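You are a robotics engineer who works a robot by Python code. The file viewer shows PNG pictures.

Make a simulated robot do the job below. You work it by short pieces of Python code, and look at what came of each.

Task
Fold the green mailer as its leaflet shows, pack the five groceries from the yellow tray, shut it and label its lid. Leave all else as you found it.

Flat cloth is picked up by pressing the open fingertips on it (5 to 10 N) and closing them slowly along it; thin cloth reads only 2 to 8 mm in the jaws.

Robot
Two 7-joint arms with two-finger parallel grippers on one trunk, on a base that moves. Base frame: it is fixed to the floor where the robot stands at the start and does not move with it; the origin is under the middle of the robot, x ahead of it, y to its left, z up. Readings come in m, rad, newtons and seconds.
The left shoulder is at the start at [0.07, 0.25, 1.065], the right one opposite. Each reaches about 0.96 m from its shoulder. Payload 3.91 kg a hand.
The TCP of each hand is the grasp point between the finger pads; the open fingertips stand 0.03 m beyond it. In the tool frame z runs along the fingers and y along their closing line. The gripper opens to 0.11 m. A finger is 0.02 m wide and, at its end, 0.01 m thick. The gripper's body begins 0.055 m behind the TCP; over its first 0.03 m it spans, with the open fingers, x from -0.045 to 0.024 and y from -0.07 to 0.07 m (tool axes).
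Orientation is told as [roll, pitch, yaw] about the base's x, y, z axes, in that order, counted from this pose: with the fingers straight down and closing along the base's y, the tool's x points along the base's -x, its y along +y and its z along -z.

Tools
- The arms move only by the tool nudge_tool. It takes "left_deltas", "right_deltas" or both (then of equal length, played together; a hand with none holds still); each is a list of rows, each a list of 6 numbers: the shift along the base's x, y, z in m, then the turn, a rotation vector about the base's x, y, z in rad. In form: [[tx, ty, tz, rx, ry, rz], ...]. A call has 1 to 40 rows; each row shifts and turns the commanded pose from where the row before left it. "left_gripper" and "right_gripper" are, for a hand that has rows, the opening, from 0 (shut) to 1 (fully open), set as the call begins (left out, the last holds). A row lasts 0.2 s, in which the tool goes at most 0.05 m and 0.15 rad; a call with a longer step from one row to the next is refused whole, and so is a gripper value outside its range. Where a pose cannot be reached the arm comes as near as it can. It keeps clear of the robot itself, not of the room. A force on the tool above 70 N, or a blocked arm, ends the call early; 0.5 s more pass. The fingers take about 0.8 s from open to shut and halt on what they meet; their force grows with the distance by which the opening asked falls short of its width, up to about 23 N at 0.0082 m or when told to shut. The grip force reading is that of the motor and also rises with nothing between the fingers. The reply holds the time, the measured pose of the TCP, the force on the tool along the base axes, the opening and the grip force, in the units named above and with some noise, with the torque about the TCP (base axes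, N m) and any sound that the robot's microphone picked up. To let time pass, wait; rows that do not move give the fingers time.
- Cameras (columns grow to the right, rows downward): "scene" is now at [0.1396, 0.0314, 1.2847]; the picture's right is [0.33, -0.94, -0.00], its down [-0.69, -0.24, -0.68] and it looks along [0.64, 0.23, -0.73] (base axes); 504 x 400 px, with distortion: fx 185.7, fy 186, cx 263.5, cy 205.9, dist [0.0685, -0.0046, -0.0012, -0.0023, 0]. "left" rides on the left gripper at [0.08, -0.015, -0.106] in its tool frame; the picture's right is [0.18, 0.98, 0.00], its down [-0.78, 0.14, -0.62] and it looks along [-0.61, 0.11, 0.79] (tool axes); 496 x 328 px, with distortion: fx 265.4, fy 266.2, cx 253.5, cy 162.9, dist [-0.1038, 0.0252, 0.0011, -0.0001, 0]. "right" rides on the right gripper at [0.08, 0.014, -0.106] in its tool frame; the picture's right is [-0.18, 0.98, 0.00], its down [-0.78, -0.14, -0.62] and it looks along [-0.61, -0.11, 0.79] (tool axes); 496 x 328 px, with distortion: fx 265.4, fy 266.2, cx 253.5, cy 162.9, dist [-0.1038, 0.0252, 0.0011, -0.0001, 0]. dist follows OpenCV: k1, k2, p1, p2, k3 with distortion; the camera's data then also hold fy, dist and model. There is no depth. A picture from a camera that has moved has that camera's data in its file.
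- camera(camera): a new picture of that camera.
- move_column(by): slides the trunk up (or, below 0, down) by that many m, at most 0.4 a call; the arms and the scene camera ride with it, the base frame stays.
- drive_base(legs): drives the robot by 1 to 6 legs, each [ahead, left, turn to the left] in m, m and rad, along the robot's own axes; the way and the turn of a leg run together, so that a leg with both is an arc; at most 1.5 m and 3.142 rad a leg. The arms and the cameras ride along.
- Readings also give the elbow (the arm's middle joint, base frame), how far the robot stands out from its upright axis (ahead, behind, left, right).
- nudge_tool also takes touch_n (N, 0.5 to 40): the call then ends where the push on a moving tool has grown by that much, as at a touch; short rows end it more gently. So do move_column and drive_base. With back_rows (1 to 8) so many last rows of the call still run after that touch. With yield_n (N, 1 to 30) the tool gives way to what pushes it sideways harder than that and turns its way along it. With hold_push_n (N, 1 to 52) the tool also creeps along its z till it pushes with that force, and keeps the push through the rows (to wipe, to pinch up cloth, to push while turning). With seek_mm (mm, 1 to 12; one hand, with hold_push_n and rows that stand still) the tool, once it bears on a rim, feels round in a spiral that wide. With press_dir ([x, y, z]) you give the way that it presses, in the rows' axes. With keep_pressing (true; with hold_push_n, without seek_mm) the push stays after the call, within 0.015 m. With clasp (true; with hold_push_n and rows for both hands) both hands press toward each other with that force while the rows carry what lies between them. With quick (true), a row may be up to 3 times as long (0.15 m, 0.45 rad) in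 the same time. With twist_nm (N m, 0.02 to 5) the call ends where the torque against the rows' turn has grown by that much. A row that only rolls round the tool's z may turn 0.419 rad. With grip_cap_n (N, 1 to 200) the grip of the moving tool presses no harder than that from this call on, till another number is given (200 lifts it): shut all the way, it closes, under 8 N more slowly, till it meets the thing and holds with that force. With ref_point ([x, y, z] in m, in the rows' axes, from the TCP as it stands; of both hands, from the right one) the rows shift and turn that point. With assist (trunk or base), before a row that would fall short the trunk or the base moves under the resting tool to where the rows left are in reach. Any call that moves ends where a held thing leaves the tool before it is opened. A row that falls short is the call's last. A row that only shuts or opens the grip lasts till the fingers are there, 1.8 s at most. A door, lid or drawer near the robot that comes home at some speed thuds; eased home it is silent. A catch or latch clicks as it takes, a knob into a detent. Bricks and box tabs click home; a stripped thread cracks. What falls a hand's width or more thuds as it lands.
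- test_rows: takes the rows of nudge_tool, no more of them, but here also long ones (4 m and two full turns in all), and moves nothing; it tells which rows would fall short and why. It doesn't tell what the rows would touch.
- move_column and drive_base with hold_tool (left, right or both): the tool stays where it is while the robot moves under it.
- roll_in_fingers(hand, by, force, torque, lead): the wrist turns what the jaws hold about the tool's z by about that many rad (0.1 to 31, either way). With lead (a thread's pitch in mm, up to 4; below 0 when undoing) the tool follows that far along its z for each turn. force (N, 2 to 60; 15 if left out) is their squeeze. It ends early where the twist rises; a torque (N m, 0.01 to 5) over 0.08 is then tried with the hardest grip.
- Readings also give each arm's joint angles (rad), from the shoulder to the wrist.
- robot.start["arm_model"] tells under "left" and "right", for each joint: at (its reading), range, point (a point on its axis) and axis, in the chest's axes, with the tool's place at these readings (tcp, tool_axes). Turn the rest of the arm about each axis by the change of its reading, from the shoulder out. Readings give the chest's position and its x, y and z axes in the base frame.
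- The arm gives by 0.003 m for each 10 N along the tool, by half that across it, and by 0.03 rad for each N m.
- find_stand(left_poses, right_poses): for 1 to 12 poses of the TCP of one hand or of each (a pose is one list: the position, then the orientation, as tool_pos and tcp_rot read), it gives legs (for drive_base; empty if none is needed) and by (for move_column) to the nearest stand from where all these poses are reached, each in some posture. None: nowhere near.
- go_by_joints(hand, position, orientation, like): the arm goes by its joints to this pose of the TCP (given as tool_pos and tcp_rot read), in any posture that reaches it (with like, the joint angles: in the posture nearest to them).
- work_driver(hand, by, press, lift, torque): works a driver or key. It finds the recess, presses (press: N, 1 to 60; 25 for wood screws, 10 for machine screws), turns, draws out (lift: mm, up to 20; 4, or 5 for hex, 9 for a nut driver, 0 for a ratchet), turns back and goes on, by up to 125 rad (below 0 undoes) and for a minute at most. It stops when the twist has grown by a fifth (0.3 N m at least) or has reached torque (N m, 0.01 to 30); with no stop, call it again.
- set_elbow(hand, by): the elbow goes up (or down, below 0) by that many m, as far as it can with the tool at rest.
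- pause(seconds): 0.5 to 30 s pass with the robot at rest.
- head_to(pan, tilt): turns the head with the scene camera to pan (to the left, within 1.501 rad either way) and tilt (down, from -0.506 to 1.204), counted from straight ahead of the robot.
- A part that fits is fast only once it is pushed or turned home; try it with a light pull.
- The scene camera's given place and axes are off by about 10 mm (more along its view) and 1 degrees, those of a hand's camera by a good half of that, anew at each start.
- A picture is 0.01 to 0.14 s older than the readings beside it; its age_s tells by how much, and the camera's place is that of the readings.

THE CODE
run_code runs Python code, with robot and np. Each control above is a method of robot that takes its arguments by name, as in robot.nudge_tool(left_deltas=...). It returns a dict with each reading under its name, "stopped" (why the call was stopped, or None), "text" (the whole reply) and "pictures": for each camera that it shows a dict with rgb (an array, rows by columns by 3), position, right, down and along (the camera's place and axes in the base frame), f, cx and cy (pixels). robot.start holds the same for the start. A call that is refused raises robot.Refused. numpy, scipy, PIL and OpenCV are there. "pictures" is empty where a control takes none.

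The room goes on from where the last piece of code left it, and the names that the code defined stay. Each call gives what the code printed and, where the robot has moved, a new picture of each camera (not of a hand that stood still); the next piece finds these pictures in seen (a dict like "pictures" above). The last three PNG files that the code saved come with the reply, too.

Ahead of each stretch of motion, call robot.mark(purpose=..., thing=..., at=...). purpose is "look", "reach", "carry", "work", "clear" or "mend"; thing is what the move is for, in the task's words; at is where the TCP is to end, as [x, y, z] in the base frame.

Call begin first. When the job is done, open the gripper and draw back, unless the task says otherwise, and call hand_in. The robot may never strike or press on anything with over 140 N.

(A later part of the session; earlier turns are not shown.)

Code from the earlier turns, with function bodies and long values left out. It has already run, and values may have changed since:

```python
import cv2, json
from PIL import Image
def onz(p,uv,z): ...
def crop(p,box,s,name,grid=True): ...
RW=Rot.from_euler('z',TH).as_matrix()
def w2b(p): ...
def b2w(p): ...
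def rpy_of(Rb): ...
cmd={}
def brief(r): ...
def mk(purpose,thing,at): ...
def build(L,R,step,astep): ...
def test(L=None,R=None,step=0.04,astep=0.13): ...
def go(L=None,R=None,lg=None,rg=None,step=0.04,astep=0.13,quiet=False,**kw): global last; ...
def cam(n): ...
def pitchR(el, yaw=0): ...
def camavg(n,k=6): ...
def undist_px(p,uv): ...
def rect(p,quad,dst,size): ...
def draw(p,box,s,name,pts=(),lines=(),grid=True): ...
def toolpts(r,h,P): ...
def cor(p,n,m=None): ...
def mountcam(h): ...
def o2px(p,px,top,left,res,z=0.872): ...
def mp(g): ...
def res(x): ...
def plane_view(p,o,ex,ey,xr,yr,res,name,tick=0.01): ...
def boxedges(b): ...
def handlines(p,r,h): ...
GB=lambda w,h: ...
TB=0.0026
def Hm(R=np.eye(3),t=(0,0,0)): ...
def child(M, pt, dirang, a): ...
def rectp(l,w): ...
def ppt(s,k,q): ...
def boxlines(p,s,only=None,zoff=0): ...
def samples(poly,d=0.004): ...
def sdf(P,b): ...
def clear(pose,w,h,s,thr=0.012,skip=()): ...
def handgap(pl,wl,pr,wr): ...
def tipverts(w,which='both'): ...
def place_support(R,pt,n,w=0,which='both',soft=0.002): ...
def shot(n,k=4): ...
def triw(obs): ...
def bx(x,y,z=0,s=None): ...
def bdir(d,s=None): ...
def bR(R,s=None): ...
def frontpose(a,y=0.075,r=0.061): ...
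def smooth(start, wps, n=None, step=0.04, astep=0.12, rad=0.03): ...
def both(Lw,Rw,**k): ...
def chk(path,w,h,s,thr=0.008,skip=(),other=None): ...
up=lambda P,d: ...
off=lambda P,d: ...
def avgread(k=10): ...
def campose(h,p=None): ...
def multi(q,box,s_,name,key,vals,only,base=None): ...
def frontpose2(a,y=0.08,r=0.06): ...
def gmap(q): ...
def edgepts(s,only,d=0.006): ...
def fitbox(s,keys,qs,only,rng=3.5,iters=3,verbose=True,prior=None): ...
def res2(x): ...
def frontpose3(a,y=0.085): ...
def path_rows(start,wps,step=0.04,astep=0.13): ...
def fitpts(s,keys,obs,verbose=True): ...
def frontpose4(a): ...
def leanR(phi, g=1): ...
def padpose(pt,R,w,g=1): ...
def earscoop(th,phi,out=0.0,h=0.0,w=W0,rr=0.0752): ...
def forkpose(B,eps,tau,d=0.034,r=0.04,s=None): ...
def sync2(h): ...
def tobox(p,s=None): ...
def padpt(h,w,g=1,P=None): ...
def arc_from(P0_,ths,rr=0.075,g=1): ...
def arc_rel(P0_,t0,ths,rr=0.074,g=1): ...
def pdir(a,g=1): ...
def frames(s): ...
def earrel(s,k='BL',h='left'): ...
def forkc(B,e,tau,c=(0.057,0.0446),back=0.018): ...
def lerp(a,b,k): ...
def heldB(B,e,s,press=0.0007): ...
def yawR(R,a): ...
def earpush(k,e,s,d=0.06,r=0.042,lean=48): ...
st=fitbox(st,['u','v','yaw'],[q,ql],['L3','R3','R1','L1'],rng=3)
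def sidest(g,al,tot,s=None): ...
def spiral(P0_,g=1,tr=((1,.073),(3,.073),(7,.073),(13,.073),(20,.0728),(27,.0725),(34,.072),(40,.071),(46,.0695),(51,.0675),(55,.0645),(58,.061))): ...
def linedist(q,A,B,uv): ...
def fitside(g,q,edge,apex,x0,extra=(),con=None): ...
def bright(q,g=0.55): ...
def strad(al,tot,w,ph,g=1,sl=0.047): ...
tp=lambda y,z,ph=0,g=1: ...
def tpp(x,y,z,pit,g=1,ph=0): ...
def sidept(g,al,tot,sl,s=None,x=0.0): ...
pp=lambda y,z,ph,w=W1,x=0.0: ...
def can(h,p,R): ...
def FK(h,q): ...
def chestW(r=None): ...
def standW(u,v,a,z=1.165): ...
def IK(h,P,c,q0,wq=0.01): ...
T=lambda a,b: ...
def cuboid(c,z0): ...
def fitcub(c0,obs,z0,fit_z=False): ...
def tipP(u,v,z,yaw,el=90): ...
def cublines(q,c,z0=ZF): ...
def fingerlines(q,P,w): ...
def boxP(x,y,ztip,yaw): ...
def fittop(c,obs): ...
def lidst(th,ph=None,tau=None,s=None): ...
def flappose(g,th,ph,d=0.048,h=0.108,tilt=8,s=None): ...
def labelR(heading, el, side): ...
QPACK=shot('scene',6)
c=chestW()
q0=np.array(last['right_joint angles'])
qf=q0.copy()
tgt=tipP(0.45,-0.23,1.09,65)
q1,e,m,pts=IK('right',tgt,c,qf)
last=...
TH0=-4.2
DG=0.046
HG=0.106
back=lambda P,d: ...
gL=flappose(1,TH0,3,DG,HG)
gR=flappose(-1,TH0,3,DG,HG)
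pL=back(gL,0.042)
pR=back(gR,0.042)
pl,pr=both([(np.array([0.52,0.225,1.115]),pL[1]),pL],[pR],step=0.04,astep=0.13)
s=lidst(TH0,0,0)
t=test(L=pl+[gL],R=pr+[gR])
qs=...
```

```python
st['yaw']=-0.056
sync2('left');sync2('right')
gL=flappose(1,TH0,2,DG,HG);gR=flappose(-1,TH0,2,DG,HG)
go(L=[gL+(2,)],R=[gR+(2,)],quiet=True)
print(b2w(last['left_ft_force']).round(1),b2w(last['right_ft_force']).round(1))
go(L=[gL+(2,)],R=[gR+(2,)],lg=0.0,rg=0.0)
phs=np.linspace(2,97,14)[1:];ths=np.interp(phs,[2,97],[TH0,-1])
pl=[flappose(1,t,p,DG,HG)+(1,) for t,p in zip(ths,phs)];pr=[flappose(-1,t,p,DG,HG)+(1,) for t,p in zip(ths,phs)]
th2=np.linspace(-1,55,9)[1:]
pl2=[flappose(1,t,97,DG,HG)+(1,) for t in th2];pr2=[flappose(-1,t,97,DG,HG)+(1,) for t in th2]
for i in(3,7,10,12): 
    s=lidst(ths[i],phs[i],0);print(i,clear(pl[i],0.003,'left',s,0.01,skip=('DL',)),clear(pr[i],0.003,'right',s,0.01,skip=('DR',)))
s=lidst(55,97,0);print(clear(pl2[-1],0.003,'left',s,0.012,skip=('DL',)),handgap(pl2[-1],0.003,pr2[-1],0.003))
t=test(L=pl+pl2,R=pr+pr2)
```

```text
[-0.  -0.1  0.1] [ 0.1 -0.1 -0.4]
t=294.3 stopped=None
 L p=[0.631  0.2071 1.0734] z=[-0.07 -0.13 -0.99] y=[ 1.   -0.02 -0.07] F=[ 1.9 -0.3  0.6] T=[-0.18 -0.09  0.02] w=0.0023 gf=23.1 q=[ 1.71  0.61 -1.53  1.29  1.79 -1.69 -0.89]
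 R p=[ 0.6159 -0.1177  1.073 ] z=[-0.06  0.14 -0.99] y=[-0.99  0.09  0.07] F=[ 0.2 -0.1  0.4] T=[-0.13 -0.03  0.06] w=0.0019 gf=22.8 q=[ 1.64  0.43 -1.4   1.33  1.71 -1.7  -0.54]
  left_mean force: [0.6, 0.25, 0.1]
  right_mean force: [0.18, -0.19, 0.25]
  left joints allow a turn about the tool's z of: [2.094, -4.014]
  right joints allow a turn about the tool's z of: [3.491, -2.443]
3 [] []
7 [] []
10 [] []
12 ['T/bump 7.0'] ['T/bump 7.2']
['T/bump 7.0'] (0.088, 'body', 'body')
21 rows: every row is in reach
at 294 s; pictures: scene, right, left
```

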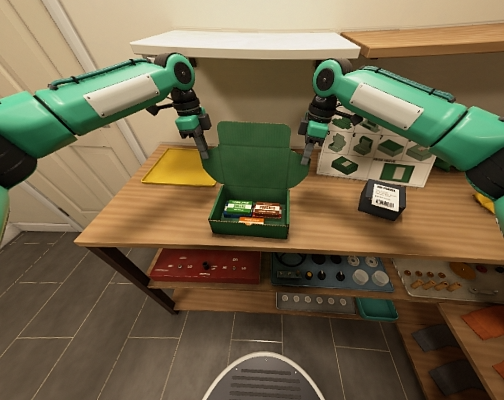

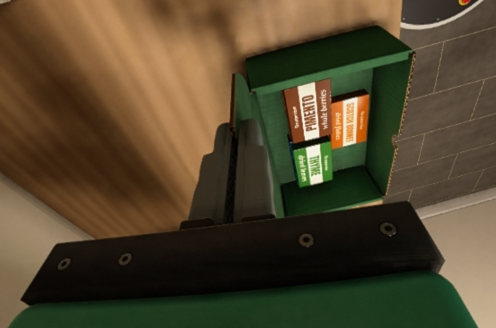

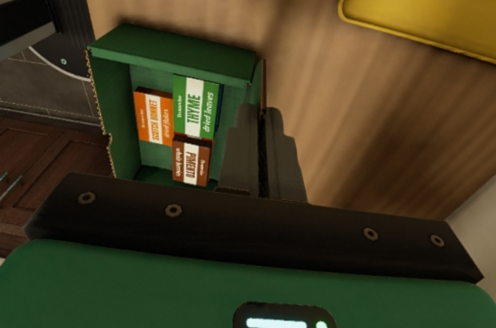

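```python
mk('work','green mailer: dust flaps',pl[-1][0])
go(L=pl,R=pr)
ql=shot('left');qr=shot('right');qs=shot('scene')
s=lidst(-1,97,0)
draw(bright(ql,0.7),(60,0,440,230),2.8,'a.png',lines=boxlines(ql,s,only=['lid','DL','B','L2']))
draw(bright(qr,0.7),(60,0,440,230),2.8,'b.png',lines=boxlines(qr,s,only=['lid','DR','B','R2']))
draw(bright(qs),(190,110,320,250),7,'c.png',lines=boxlines(qs,s,only=['F','lid','DL','DR']))
```

```text
t=297.4 stopped=None
 L p=[0.5733 0.1541 1.0745] z=[ 0.12  0.01 -0.99] y=[-0.07  1.    0.  ] F=[-0.9  1.1 -1.3] T=[ 0.06 -0.05 -0.09] w=0.0023 gf=22.8 q=[ 1.8   0.64 -1.63  1.65  1.65 -1.57  1.06]
 R p=[ 0.5629 -0.058   1.0757] z=[ 0.13 -0.02 -0.99] y=[0.18 0.98 0.  ] F=[1.1 0.1 2.9] T=[-0.04 -0.08  0.04] w=0.0019 gf=22.8 q=[ 1.71  0.36 -1.5   1.57  1.57 -1.67  1.39]
  left joints allow a turn about the tool's z of: [4.014, -1.92]
  right joints allow a turn about the tool's z of: [1.571, -4.363]
at 297 s; pictures: scene, right, left, a.png, b.png, c.png
```

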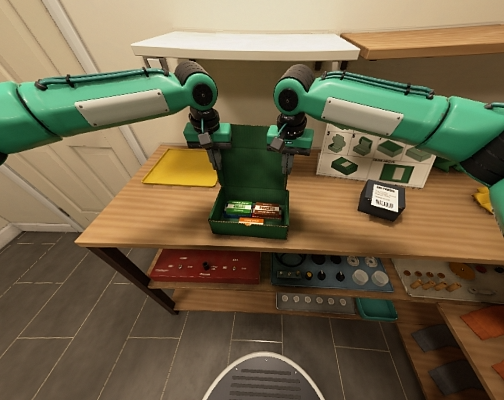

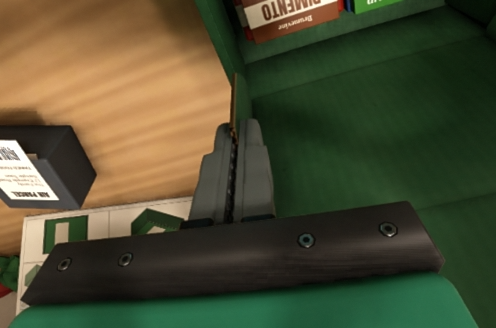

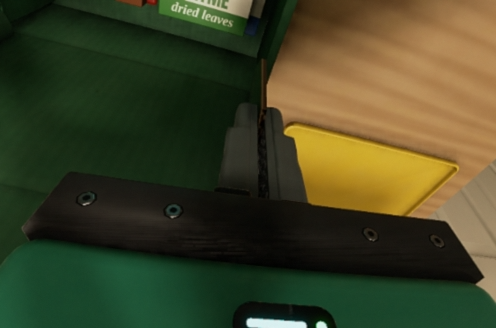

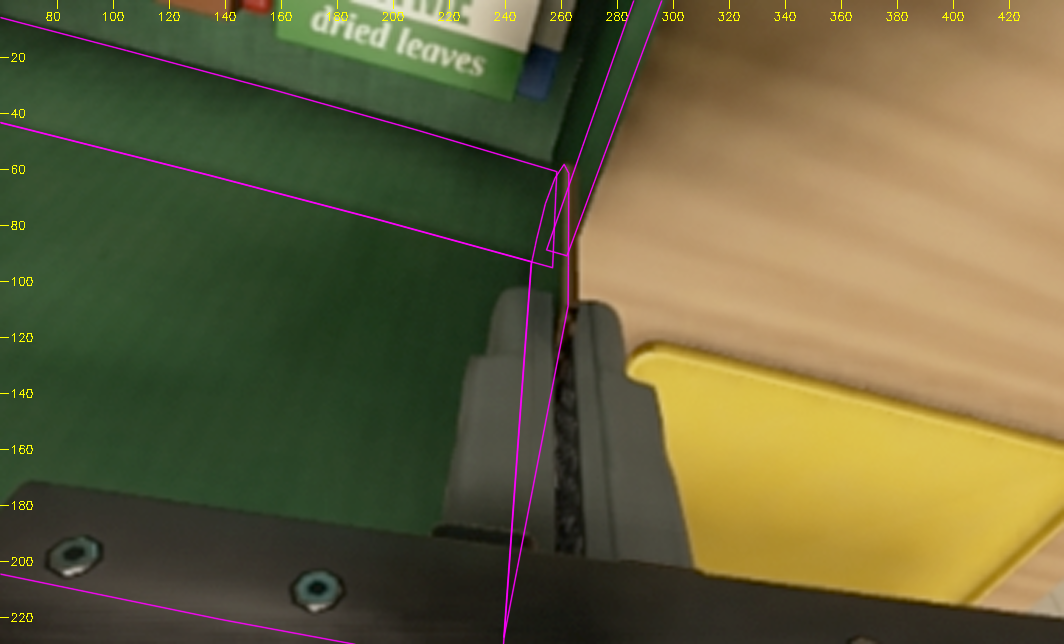

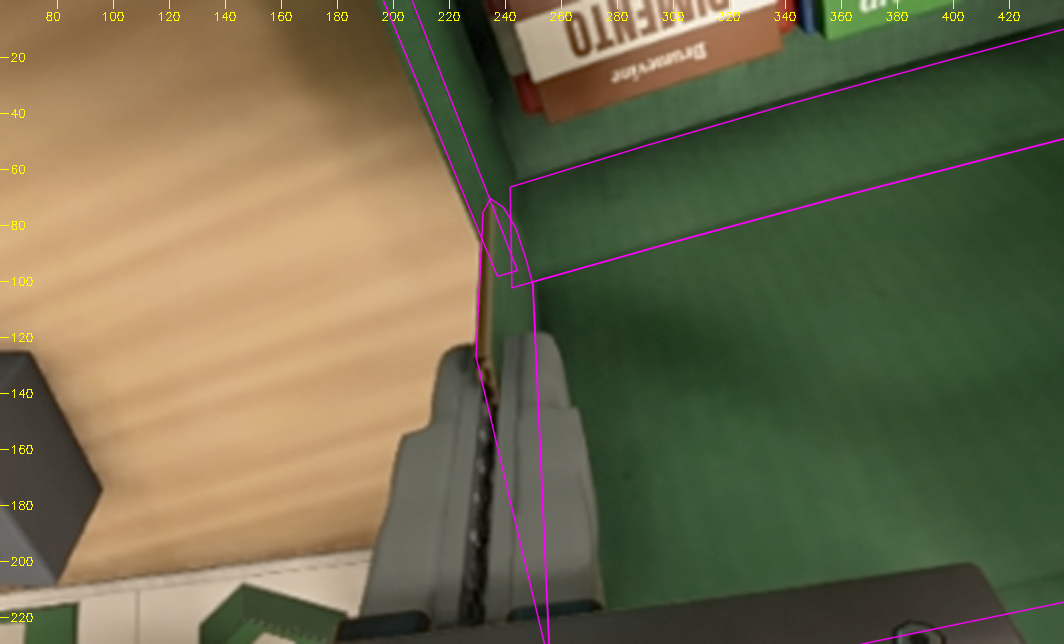

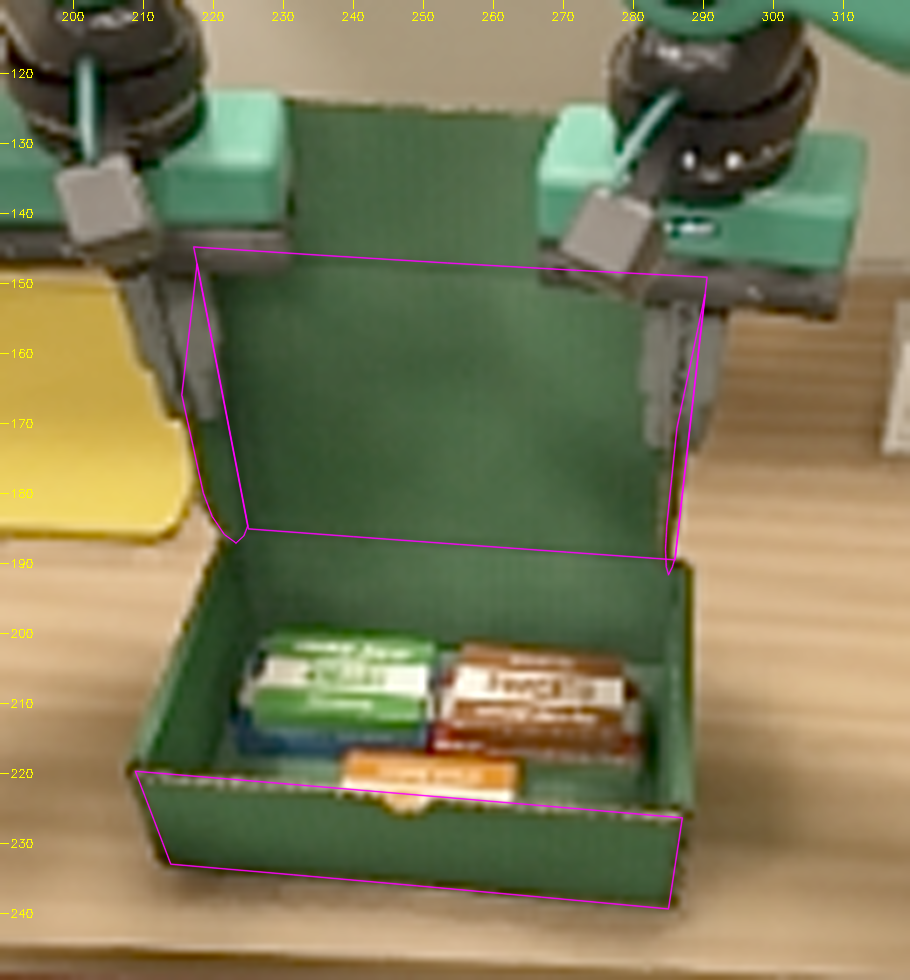

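```python
import inspect
print(st);print(th2)
for a,b in zip(pl2,pr2): print(a[0].round(4),b[0].round(4),a[1][:,2].round(2),b[1][:,2].round(2))
brief(last)
print(cmd['left'][0],cmd['right'][0])
```

```text
{'u': 0.5345, 'v': 0.0495, 'yaw': -0.056, 'z': 0.8602000000000001, 'F': 87, 'B': 88, 'FL': 90, 'FR': 90, 'BL': 90, 'BR': 90, 'L1': 90, 'L2': 90, 'L3': 90, 'R1': 90, 'R2': 90, 'R3': 90, 'lid': -2, 'DL': 0, 'DR': 0, 'T': 0.24389394828999383, 'roll': 0}
[ 6. 13. 20. 27. 34. 41. 48. 55.]
[0.5594 0.1547 1.0659] [ 0.5475 -0.0578  1.0659] [ 0.24  0.   -0.97] [ 0.24 -0.03 -0.97]
[0.544  0.1555 1.0572] [ 0.5321 -0.0569  1.0572] [ 0.36 -0.   -0.93] [ 0.36 -0.04 -0.93]
[0.5299 0.1563 1.0466] [ 0.518  -0.0561  1.0466] [ 0.47 -0.01 -0.88] [ 0.47 -0.04 -0.88]
[0.5172 0.157  1.0345] [ 0.5053 -0.0554  1.0345] [ 0.57 -0.02 -0.82] [ 0.57 -0.05 -0.82]
[0.506  0.1577 1.0208] [ 0.4941 -0.0548  1.0208] [ 0.67 -0.02 -0.74] [ 0.67 -0.05 -0.74]
[0.4966 0.1582 1.0059] [ 0.4846 -0.0543  1.0059] [ 0.75 -0.03 -0.66] [ 0.75 -0.06 -0.66]
[0.489  0.1586 0.99  ] [ 0.4771 -0.0538  0.99  ] [ 0.83 -0.03 -0.56] [ 0.83 -0.06 -0.56]
[0.4835 0.1589 0.9732] [ 0.4716 -0.0535  0.9732] [ 0.89 -0.03 -0.45] [ 0.89 -0.07 -0.45]
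t=297.4 stopped=None
 L p=[0.5733 0.1541 1.0745] z=[ 0.12  0.01 -0.99] y=[-0.07  1.    0.  ] F=[-0.9  1.1 -1.3] T=[ 0.06 -0.05 -0.09] w=0.0023 gf=22.8 q=[ 1.8   0.64 -1.63  1.65  1.65 -1.57  1.06]
 R p=[ 0.5629 -0.058   1.0757] z=[ 0.13 -0.02 -0.99] y=[0.18 0.98 0.  ] F=[1.1 0.1 2.9] T=[-0.04 -0.08  0.04] w=0.0019 gf=22.8 q=[ 1.71  0.36 -1.5   1.57  1.57 -1.67  1.39]
  left joints allow a turn about the tool's z of: [4.014, -1.92]
  right joints allow a turn about the tool's z of: [1.571, -4.363]
[0.5756 0.1537 1.0727] [ 0.5637 -0.0587  1.0727]
at 297 s; pictures: none, as the robot has not moved
```

```python
qs=shot('scene');ql=shot('left');qr=shot('right')
s=lidst(-1,97,0)
draw(bright(qs),(120,60,420,340),3,'a.png',lines=boxlines(qs,s))
im=np.concatenate([bright(ql)['rgb'],bright(qr)['rgb']],1)
Image.fromarray(cv2.resize(im,None,fx=1.6,fy=1.6,interpolation=cv2.INTER_CUBIC)).save('b.png')
Image.fromarray(cv2.resize(bright(qs)['rgb'],None,fx=2,fy=2,interpolation=cv2.INTER_CUBIC)).save('c.png')
```

```text
at 297 s; pictures: a.png, b.png, c.png
```

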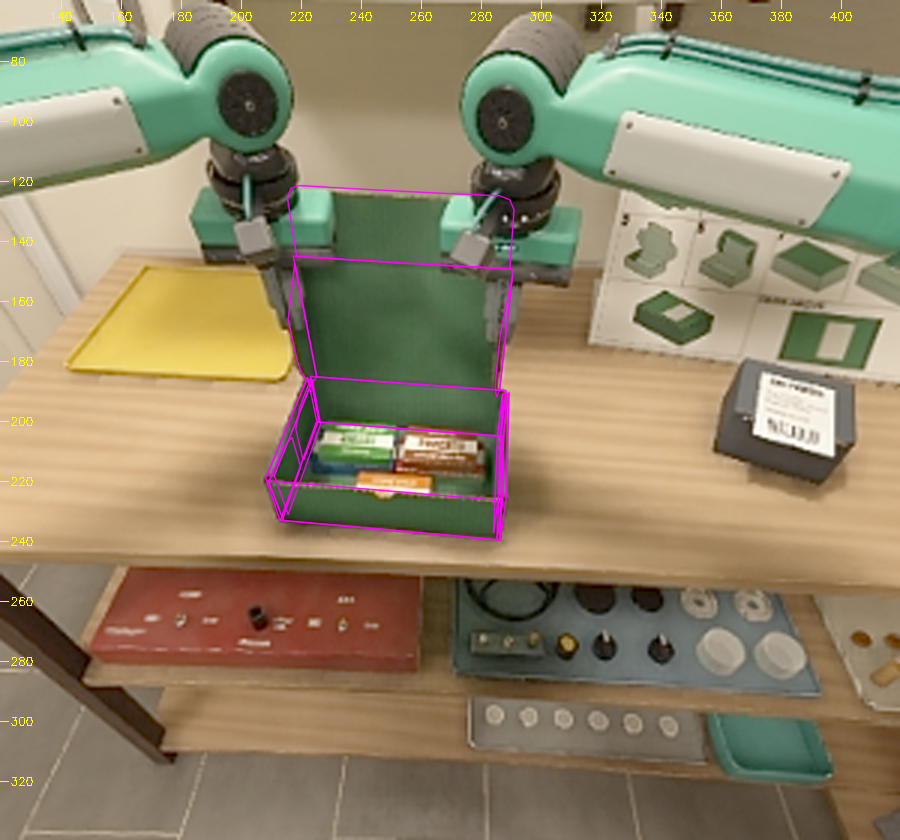

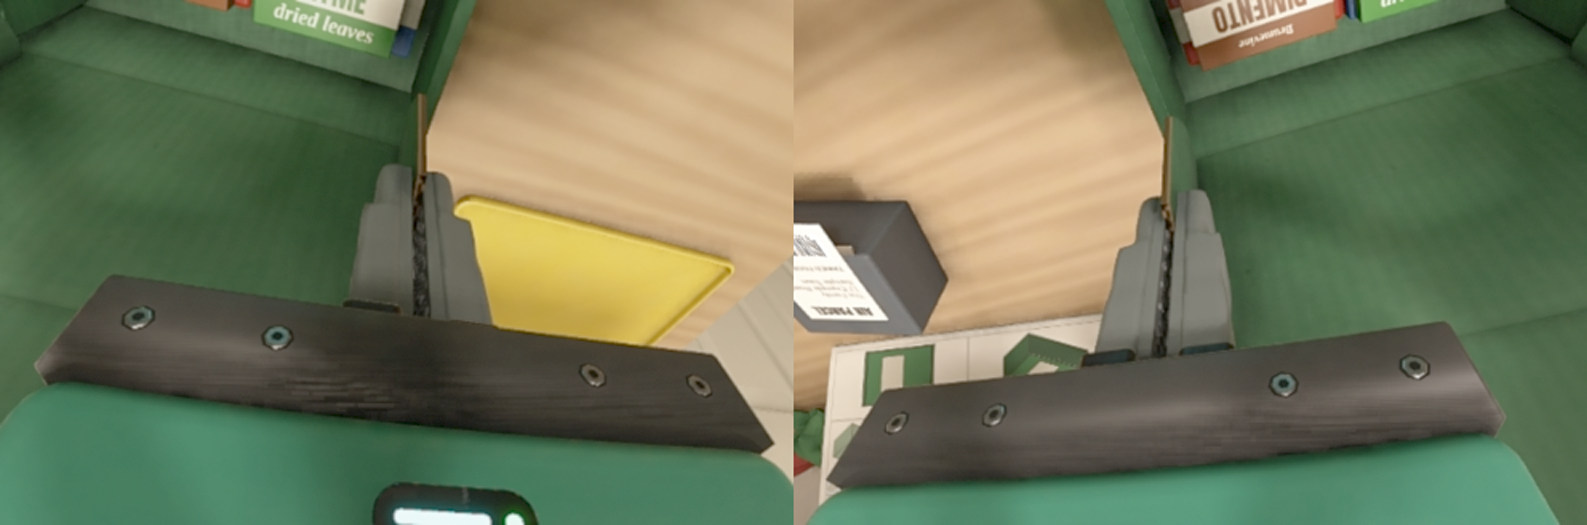

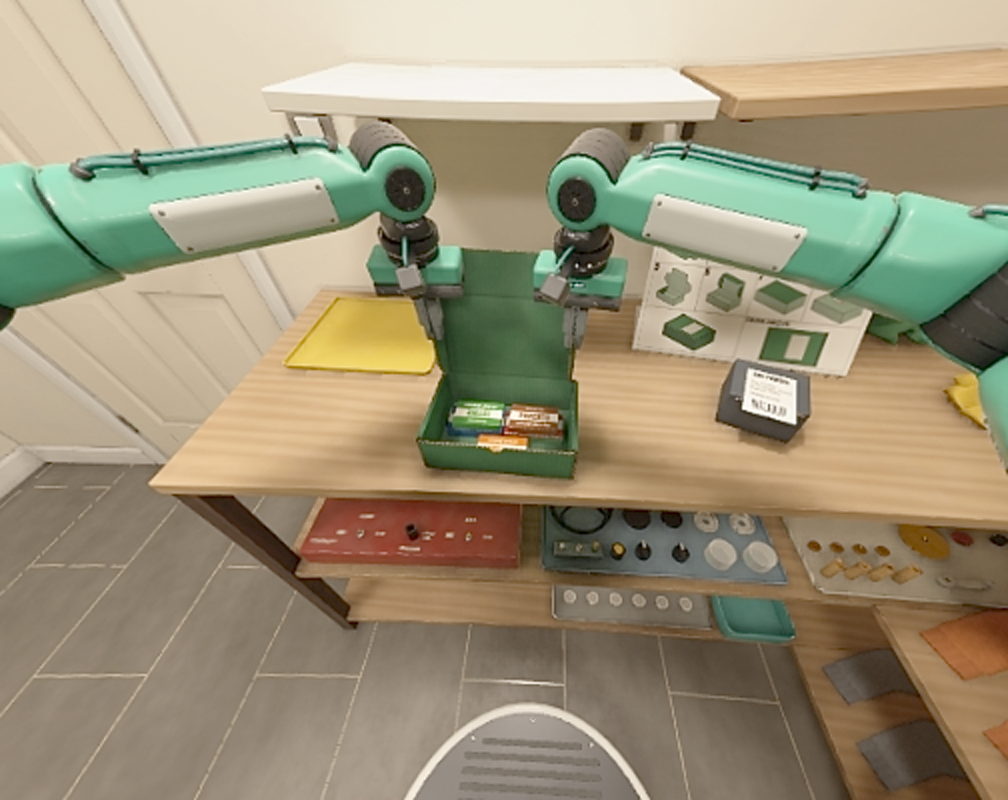

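```python
mk('work','lid of the green mailer with its dust flaps',pr2[-1][0])
r=go(L=pl2[:5],R=pr2[:5])
qs=shot('scene');ql=shot('left');qr=shot('right')
s=lidst(34,97,0)
draw(bright(qs),(180,120,340,260),6,'a.png',lines=boxlines(qs,s))
draw(bright(ql),(0,0,496,328),2,'b.png',lines=boxlines(ql,s))
draw(bright(qr),(0,0,496,328),2,'c.png',lines=boxlines(qr,s))
```

```text
t=298.7 stopped=None
 L p=[0.5042 0.1588 1.0217] z=[ 0.68 -0.02 -0.74] y=[-0.05  1.   -0.07] F=[3.2 2.  1.9] T=[ 0.13 -0.18  0.1 ] w=0.0021 gf=23.1 q=[ 1.74  0.86 -1.76  2.25  0.87 -1.33  1.58]
 R p=[ 0.4925 -0.0527  1.0227] z=[ 0.67 -0.05 -0.74] y=[0.16 0.98 0.07] F=[-1.7 -1.4  1.5] T=[ 0.01 -0.08 -0.08] w=0.0019 gf=23.1 q=[ 1.71  0.4  -1.71  2.1   0.92 -1.6   1.92]
  left joints allow a turn about the tool's z of: [5.061, -2.443]
  right joints allow a turn about the tool's z of: [1.571, -5.411]
at 299 s; pictures: scene, right, left, a.png, b.png, c.png
```

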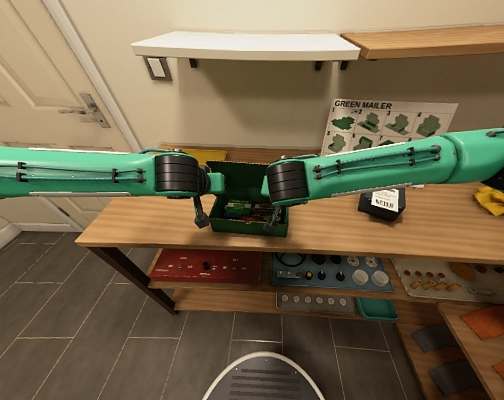

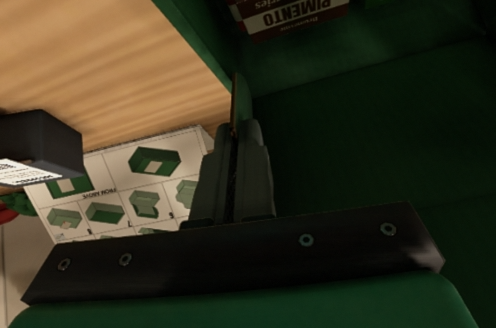

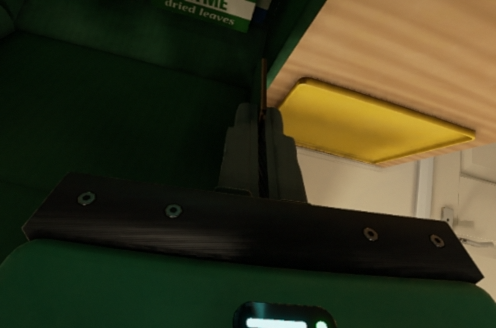

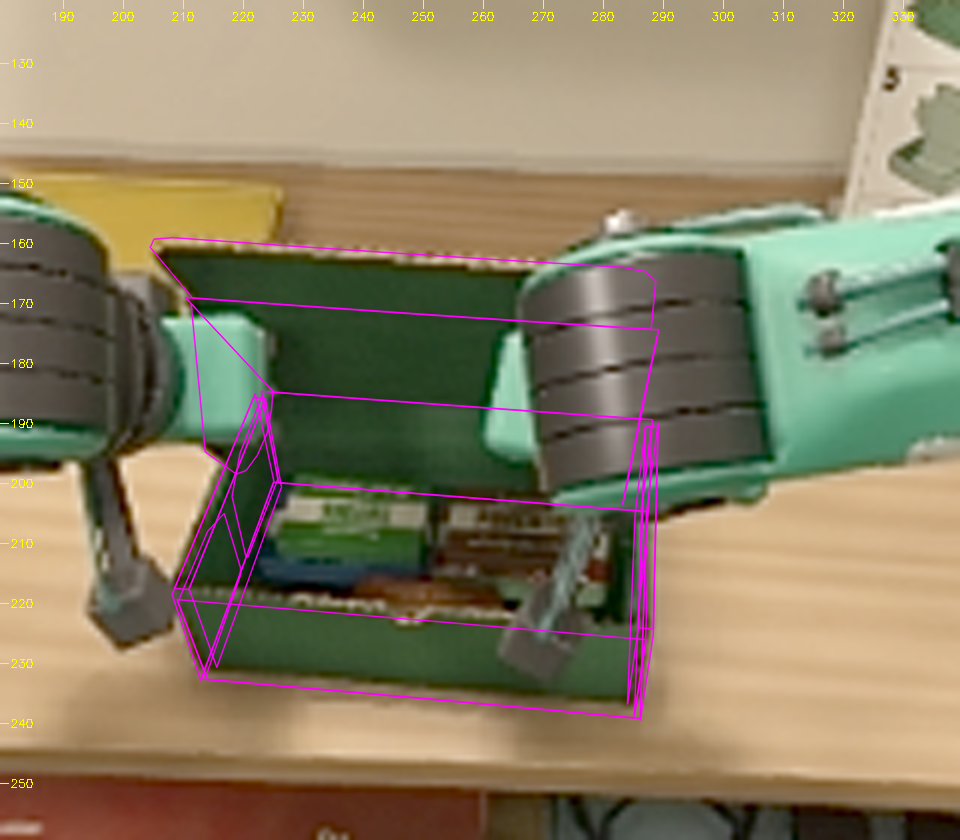

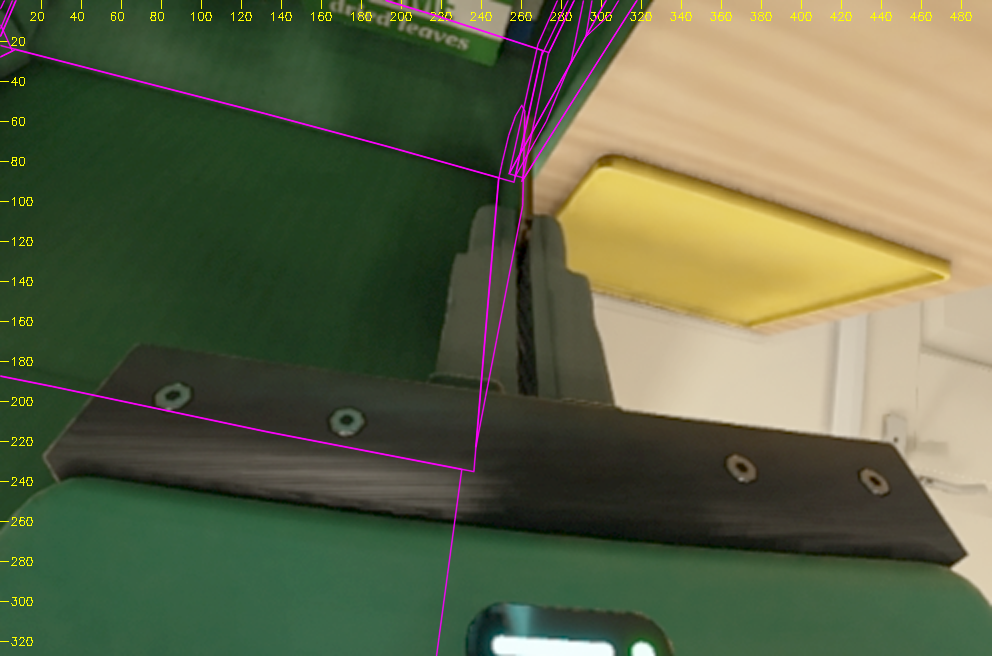

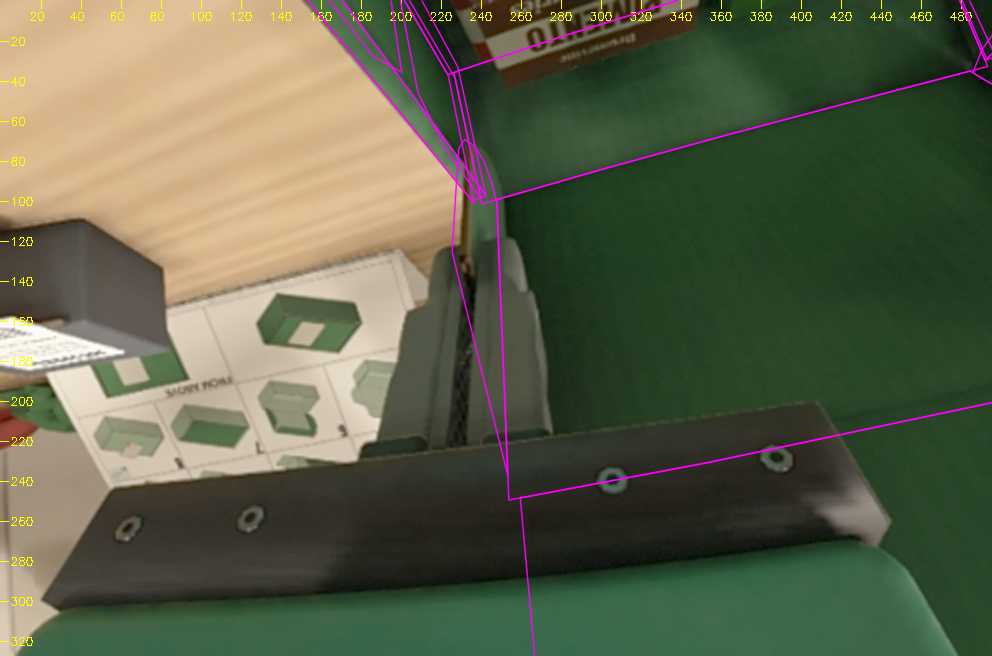

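```python
crop(bright(ql,0.45),(200,0,340,130),7,'a.png');crop(bright(qr,0.45),(160,0,300,140),7,'b.png');crop(bright(qs),(190,180,310,250),8,'c.png')
```

```text
at 299 s; pictures: a.png, b.png, c.png
```

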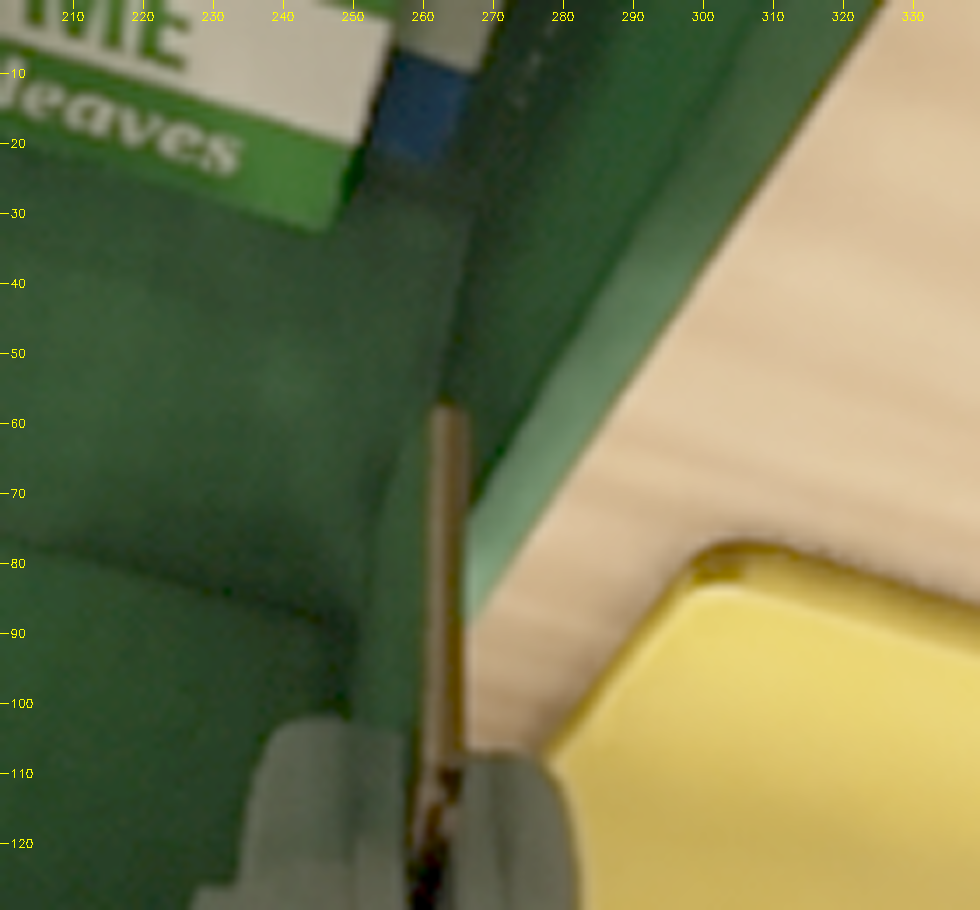

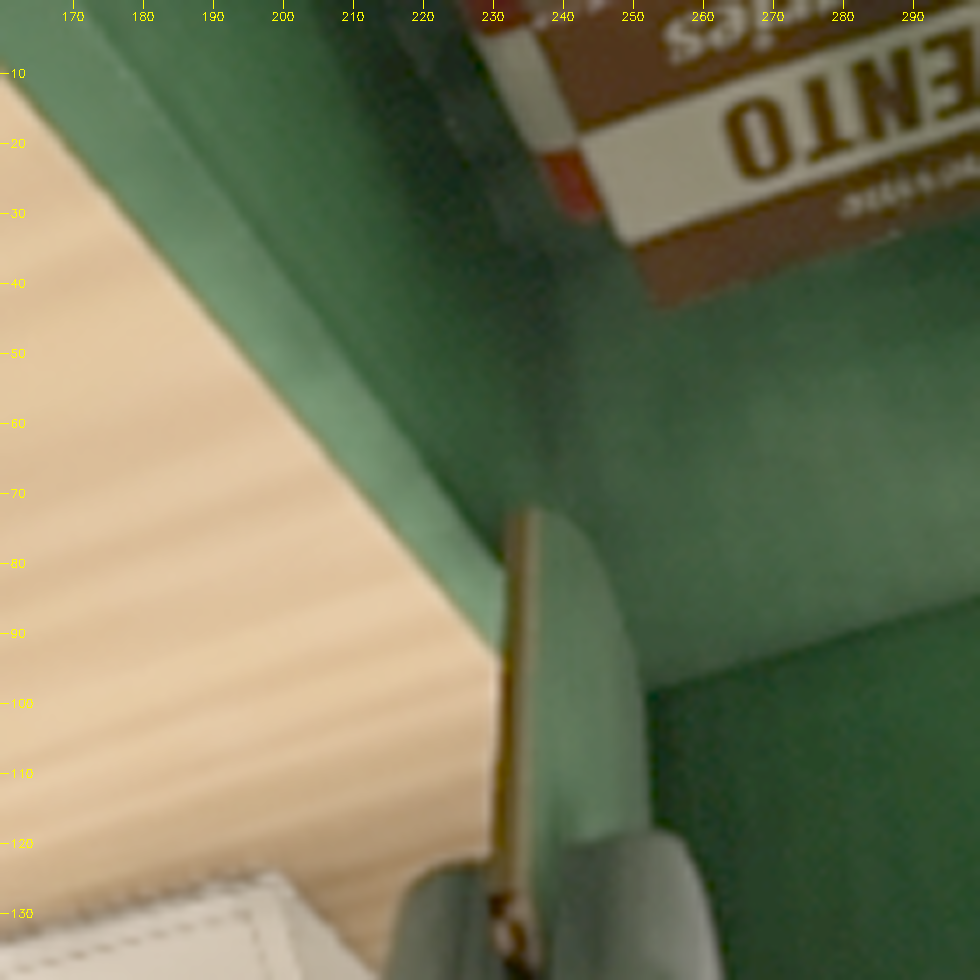

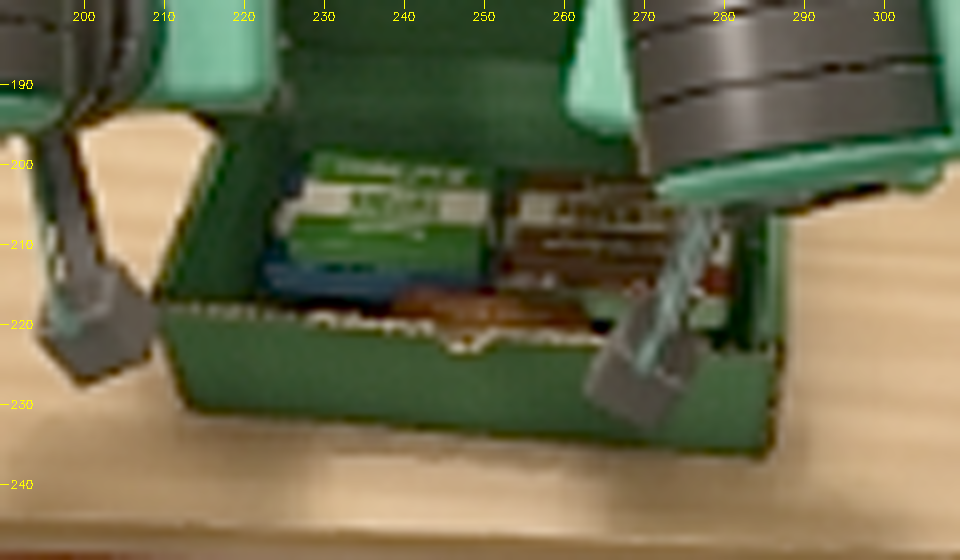

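```python
r=go(L=pl2[5:],R=pr2[5:])
qs=shot('scene');ql=shot('left');qr=shot('right')
s=lidst(55,97,0)
draw(bright(qs),(180,140,340,280),6,'a.png',lines=boxlines(qs,s))
draw(bright(ql),(0,0,496,328),2,'b.png',lines=boxlines(ql,s))
draw(bright(qr),(0,0,496,328),2,'c.png',lines=boxlines(qr,s))
```

```text
t=299.8 stopped=None
 L p=[0.4815 0.1592 0.9758] z=[ 0.89 -0.03 -0.45] y=[-0.02  0.99 -0.1 ] F=[3.2 4.2 1.2] T=[0.06 0.   0.32] w=0.0021 gf=22.9 q=[ 1.53  0.87 -1.9   2.38  0.16 -1.42  1.86]
 R p=[ 0.4714 -0.0503  0.9751] z=[ 0.89 -0.07 -0.45] y=[0.13 0.99 0.1 ] F=[-0.3 -3.7 -0.6] T=[ 0.08 -0.1  -0.06] w=0.0019 gf=23.0 q=[ 1.63  0.32 -1.94  2.21  0.42 -1.78  2.17]
  left joints allow a turn about the tool's z of: [5.411, -2.793]
  right joints allow a turn about the tool's z of: [2.269, -5.934]
at 300 s; pictures: scene, right, left, a.png, b.png, c.png
```

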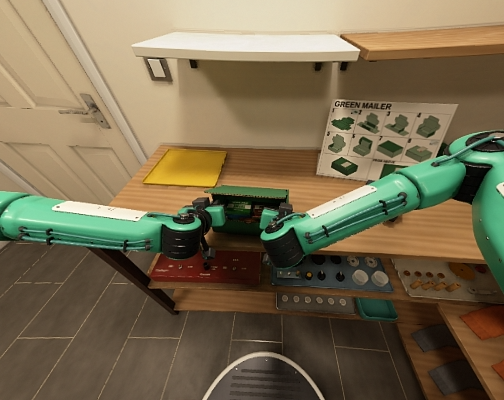

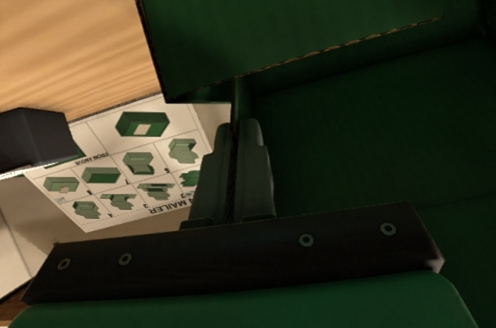

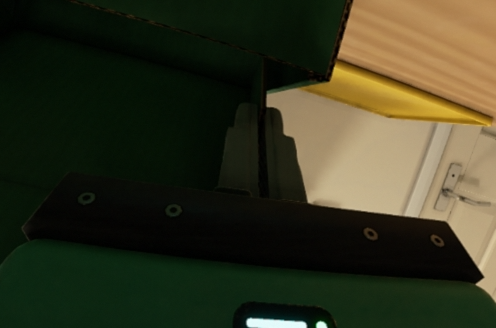

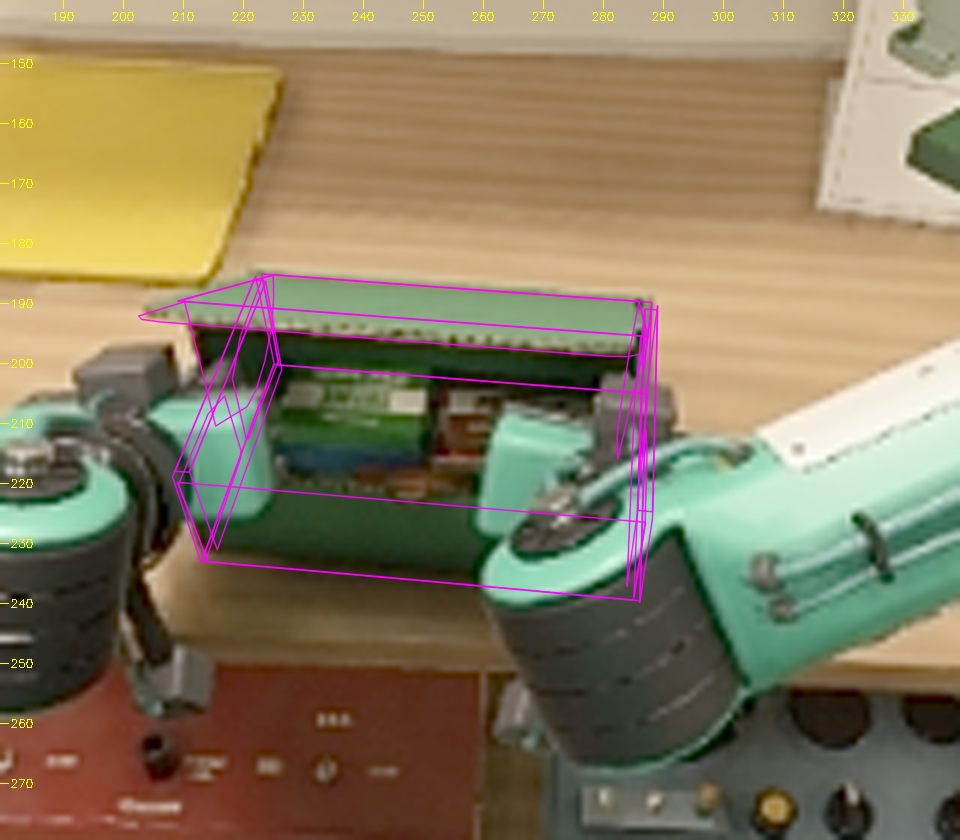

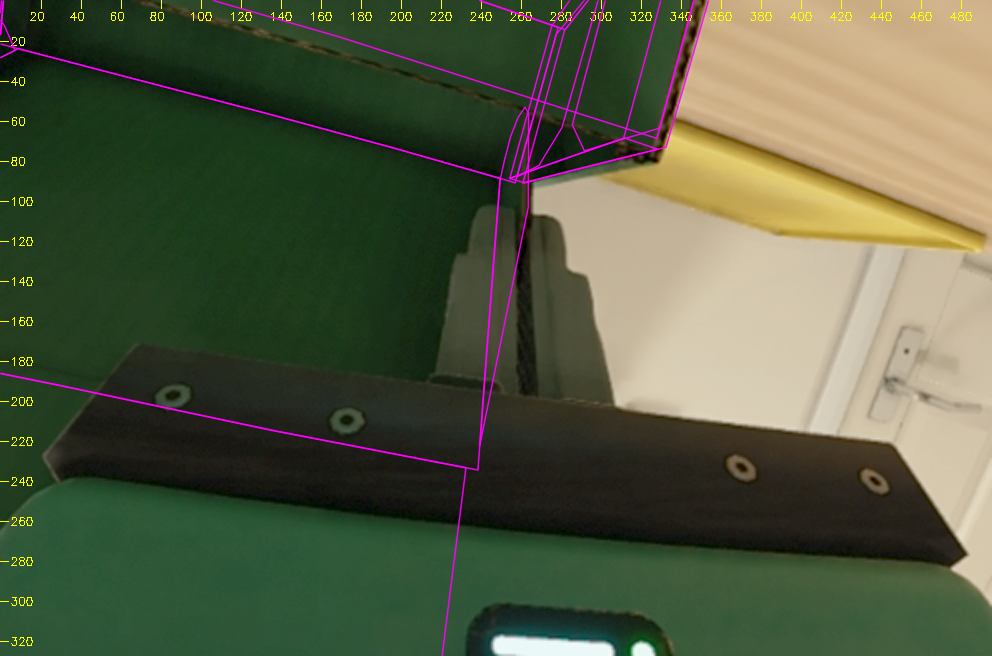

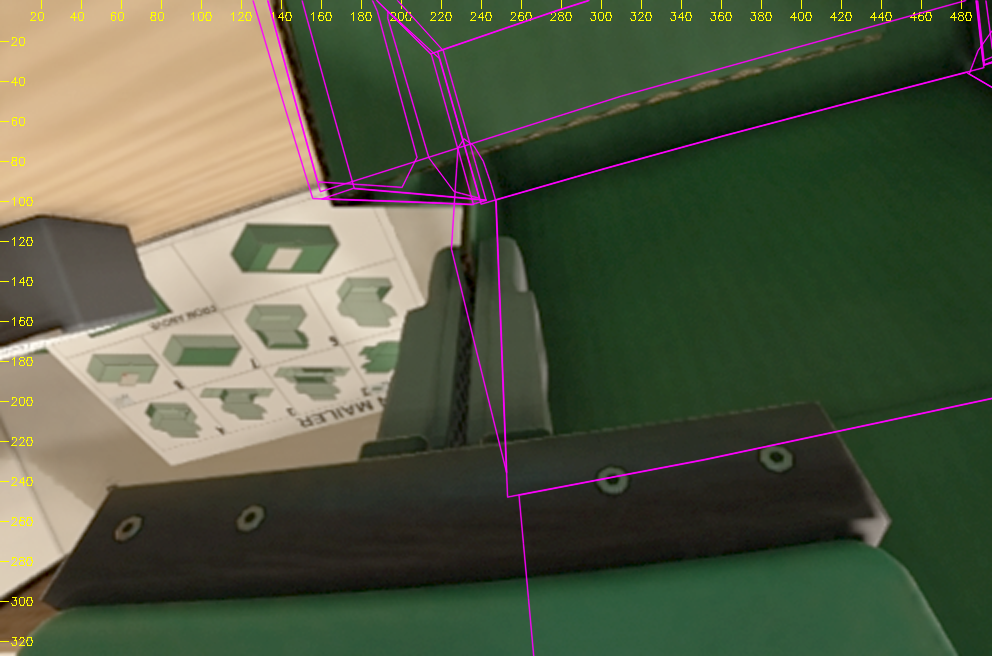

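```python
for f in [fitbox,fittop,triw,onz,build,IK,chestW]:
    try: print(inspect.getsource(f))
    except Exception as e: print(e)
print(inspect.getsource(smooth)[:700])
def lidpt(th,h,y,n=0,s=None): return ppt(lidst(th,s=s),'lid',[h,y,n])
def lidn(th,s=None): return frames(lidst(th,s=s))['lid'][0][:3,2]   # inward normal
print(lidn(55),tobox(lidpt(55,0,0)),tobox(lidpt(55,.157,0)),TB)
for nm,q,uv in(('FLtop',ql,(328,80)),('FRtop',qr,(166,101))):
    print(nm,uv)
```

```text
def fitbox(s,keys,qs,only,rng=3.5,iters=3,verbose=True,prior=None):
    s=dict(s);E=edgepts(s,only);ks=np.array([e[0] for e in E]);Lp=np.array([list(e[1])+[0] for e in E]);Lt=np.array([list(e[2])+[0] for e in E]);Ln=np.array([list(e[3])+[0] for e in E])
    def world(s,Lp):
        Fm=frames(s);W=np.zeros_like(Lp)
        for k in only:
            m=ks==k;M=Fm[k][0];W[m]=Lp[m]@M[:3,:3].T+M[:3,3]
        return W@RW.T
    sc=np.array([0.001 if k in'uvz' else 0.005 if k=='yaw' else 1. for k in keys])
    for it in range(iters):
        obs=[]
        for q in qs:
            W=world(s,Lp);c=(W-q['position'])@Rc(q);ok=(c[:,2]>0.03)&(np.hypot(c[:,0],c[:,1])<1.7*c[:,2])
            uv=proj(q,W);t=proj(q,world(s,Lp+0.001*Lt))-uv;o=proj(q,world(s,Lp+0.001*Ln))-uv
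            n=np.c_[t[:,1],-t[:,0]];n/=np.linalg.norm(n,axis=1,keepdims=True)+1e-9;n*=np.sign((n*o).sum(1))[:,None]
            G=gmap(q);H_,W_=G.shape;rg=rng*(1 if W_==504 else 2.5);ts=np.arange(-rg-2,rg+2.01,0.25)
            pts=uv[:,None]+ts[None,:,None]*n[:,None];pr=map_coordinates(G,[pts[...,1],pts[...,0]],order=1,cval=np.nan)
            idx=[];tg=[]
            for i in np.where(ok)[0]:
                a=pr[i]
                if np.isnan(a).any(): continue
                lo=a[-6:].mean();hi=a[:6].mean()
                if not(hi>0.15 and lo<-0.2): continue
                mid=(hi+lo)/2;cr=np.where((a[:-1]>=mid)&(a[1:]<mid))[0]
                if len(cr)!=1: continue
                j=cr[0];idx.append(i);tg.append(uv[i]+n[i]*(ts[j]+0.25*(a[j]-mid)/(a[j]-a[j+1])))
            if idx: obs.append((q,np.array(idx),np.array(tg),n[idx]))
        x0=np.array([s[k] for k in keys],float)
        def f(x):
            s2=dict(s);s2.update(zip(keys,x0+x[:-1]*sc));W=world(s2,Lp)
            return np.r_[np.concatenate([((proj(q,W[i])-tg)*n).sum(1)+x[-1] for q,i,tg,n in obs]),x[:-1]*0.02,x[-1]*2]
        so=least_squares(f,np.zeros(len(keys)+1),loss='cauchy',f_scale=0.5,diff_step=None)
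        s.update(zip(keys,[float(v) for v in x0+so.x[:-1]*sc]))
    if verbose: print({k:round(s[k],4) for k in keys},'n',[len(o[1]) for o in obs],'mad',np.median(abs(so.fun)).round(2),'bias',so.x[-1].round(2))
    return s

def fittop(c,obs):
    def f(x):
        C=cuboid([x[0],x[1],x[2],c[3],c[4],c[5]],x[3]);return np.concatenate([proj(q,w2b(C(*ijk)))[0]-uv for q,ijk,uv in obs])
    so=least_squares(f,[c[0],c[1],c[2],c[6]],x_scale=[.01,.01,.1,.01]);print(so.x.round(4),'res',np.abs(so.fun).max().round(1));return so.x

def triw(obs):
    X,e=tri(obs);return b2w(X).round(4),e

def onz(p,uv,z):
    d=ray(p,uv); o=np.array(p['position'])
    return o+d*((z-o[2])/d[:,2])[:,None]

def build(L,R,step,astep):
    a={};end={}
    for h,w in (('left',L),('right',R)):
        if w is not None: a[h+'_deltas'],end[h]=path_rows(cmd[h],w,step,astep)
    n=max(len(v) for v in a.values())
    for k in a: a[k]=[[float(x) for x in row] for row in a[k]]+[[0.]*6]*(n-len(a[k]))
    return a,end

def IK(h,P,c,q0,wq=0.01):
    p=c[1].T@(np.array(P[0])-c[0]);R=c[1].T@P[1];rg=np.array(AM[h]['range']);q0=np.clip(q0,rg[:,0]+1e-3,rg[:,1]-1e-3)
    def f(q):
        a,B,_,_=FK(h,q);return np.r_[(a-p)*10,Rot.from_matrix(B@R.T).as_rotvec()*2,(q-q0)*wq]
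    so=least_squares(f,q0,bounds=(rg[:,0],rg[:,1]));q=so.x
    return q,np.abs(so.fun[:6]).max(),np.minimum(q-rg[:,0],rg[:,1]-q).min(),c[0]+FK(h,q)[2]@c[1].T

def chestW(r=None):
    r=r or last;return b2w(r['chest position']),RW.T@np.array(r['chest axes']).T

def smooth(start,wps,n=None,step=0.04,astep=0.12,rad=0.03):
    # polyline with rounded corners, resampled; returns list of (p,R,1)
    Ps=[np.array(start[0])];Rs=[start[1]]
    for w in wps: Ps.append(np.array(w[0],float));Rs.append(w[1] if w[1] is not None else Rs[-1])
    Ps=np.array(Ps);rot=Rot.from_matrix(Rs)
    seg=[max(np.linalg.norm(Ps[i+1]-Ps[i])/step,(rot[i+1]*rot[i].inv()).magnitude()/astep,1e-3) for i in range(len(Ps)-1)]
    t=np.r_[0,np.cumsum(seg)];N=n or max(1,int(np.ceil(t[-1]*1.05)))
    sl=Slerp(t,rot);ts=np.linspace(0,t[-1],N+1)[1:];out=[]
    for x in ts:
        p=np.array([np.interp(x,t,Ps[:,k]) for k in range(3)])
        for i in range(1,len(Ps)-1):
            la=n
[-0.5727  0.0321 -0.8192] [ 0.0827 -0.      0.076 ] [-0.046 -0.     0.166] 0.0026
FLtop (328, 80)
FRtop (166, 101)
at 300 s; pictures: none, as the robot has not moved
```

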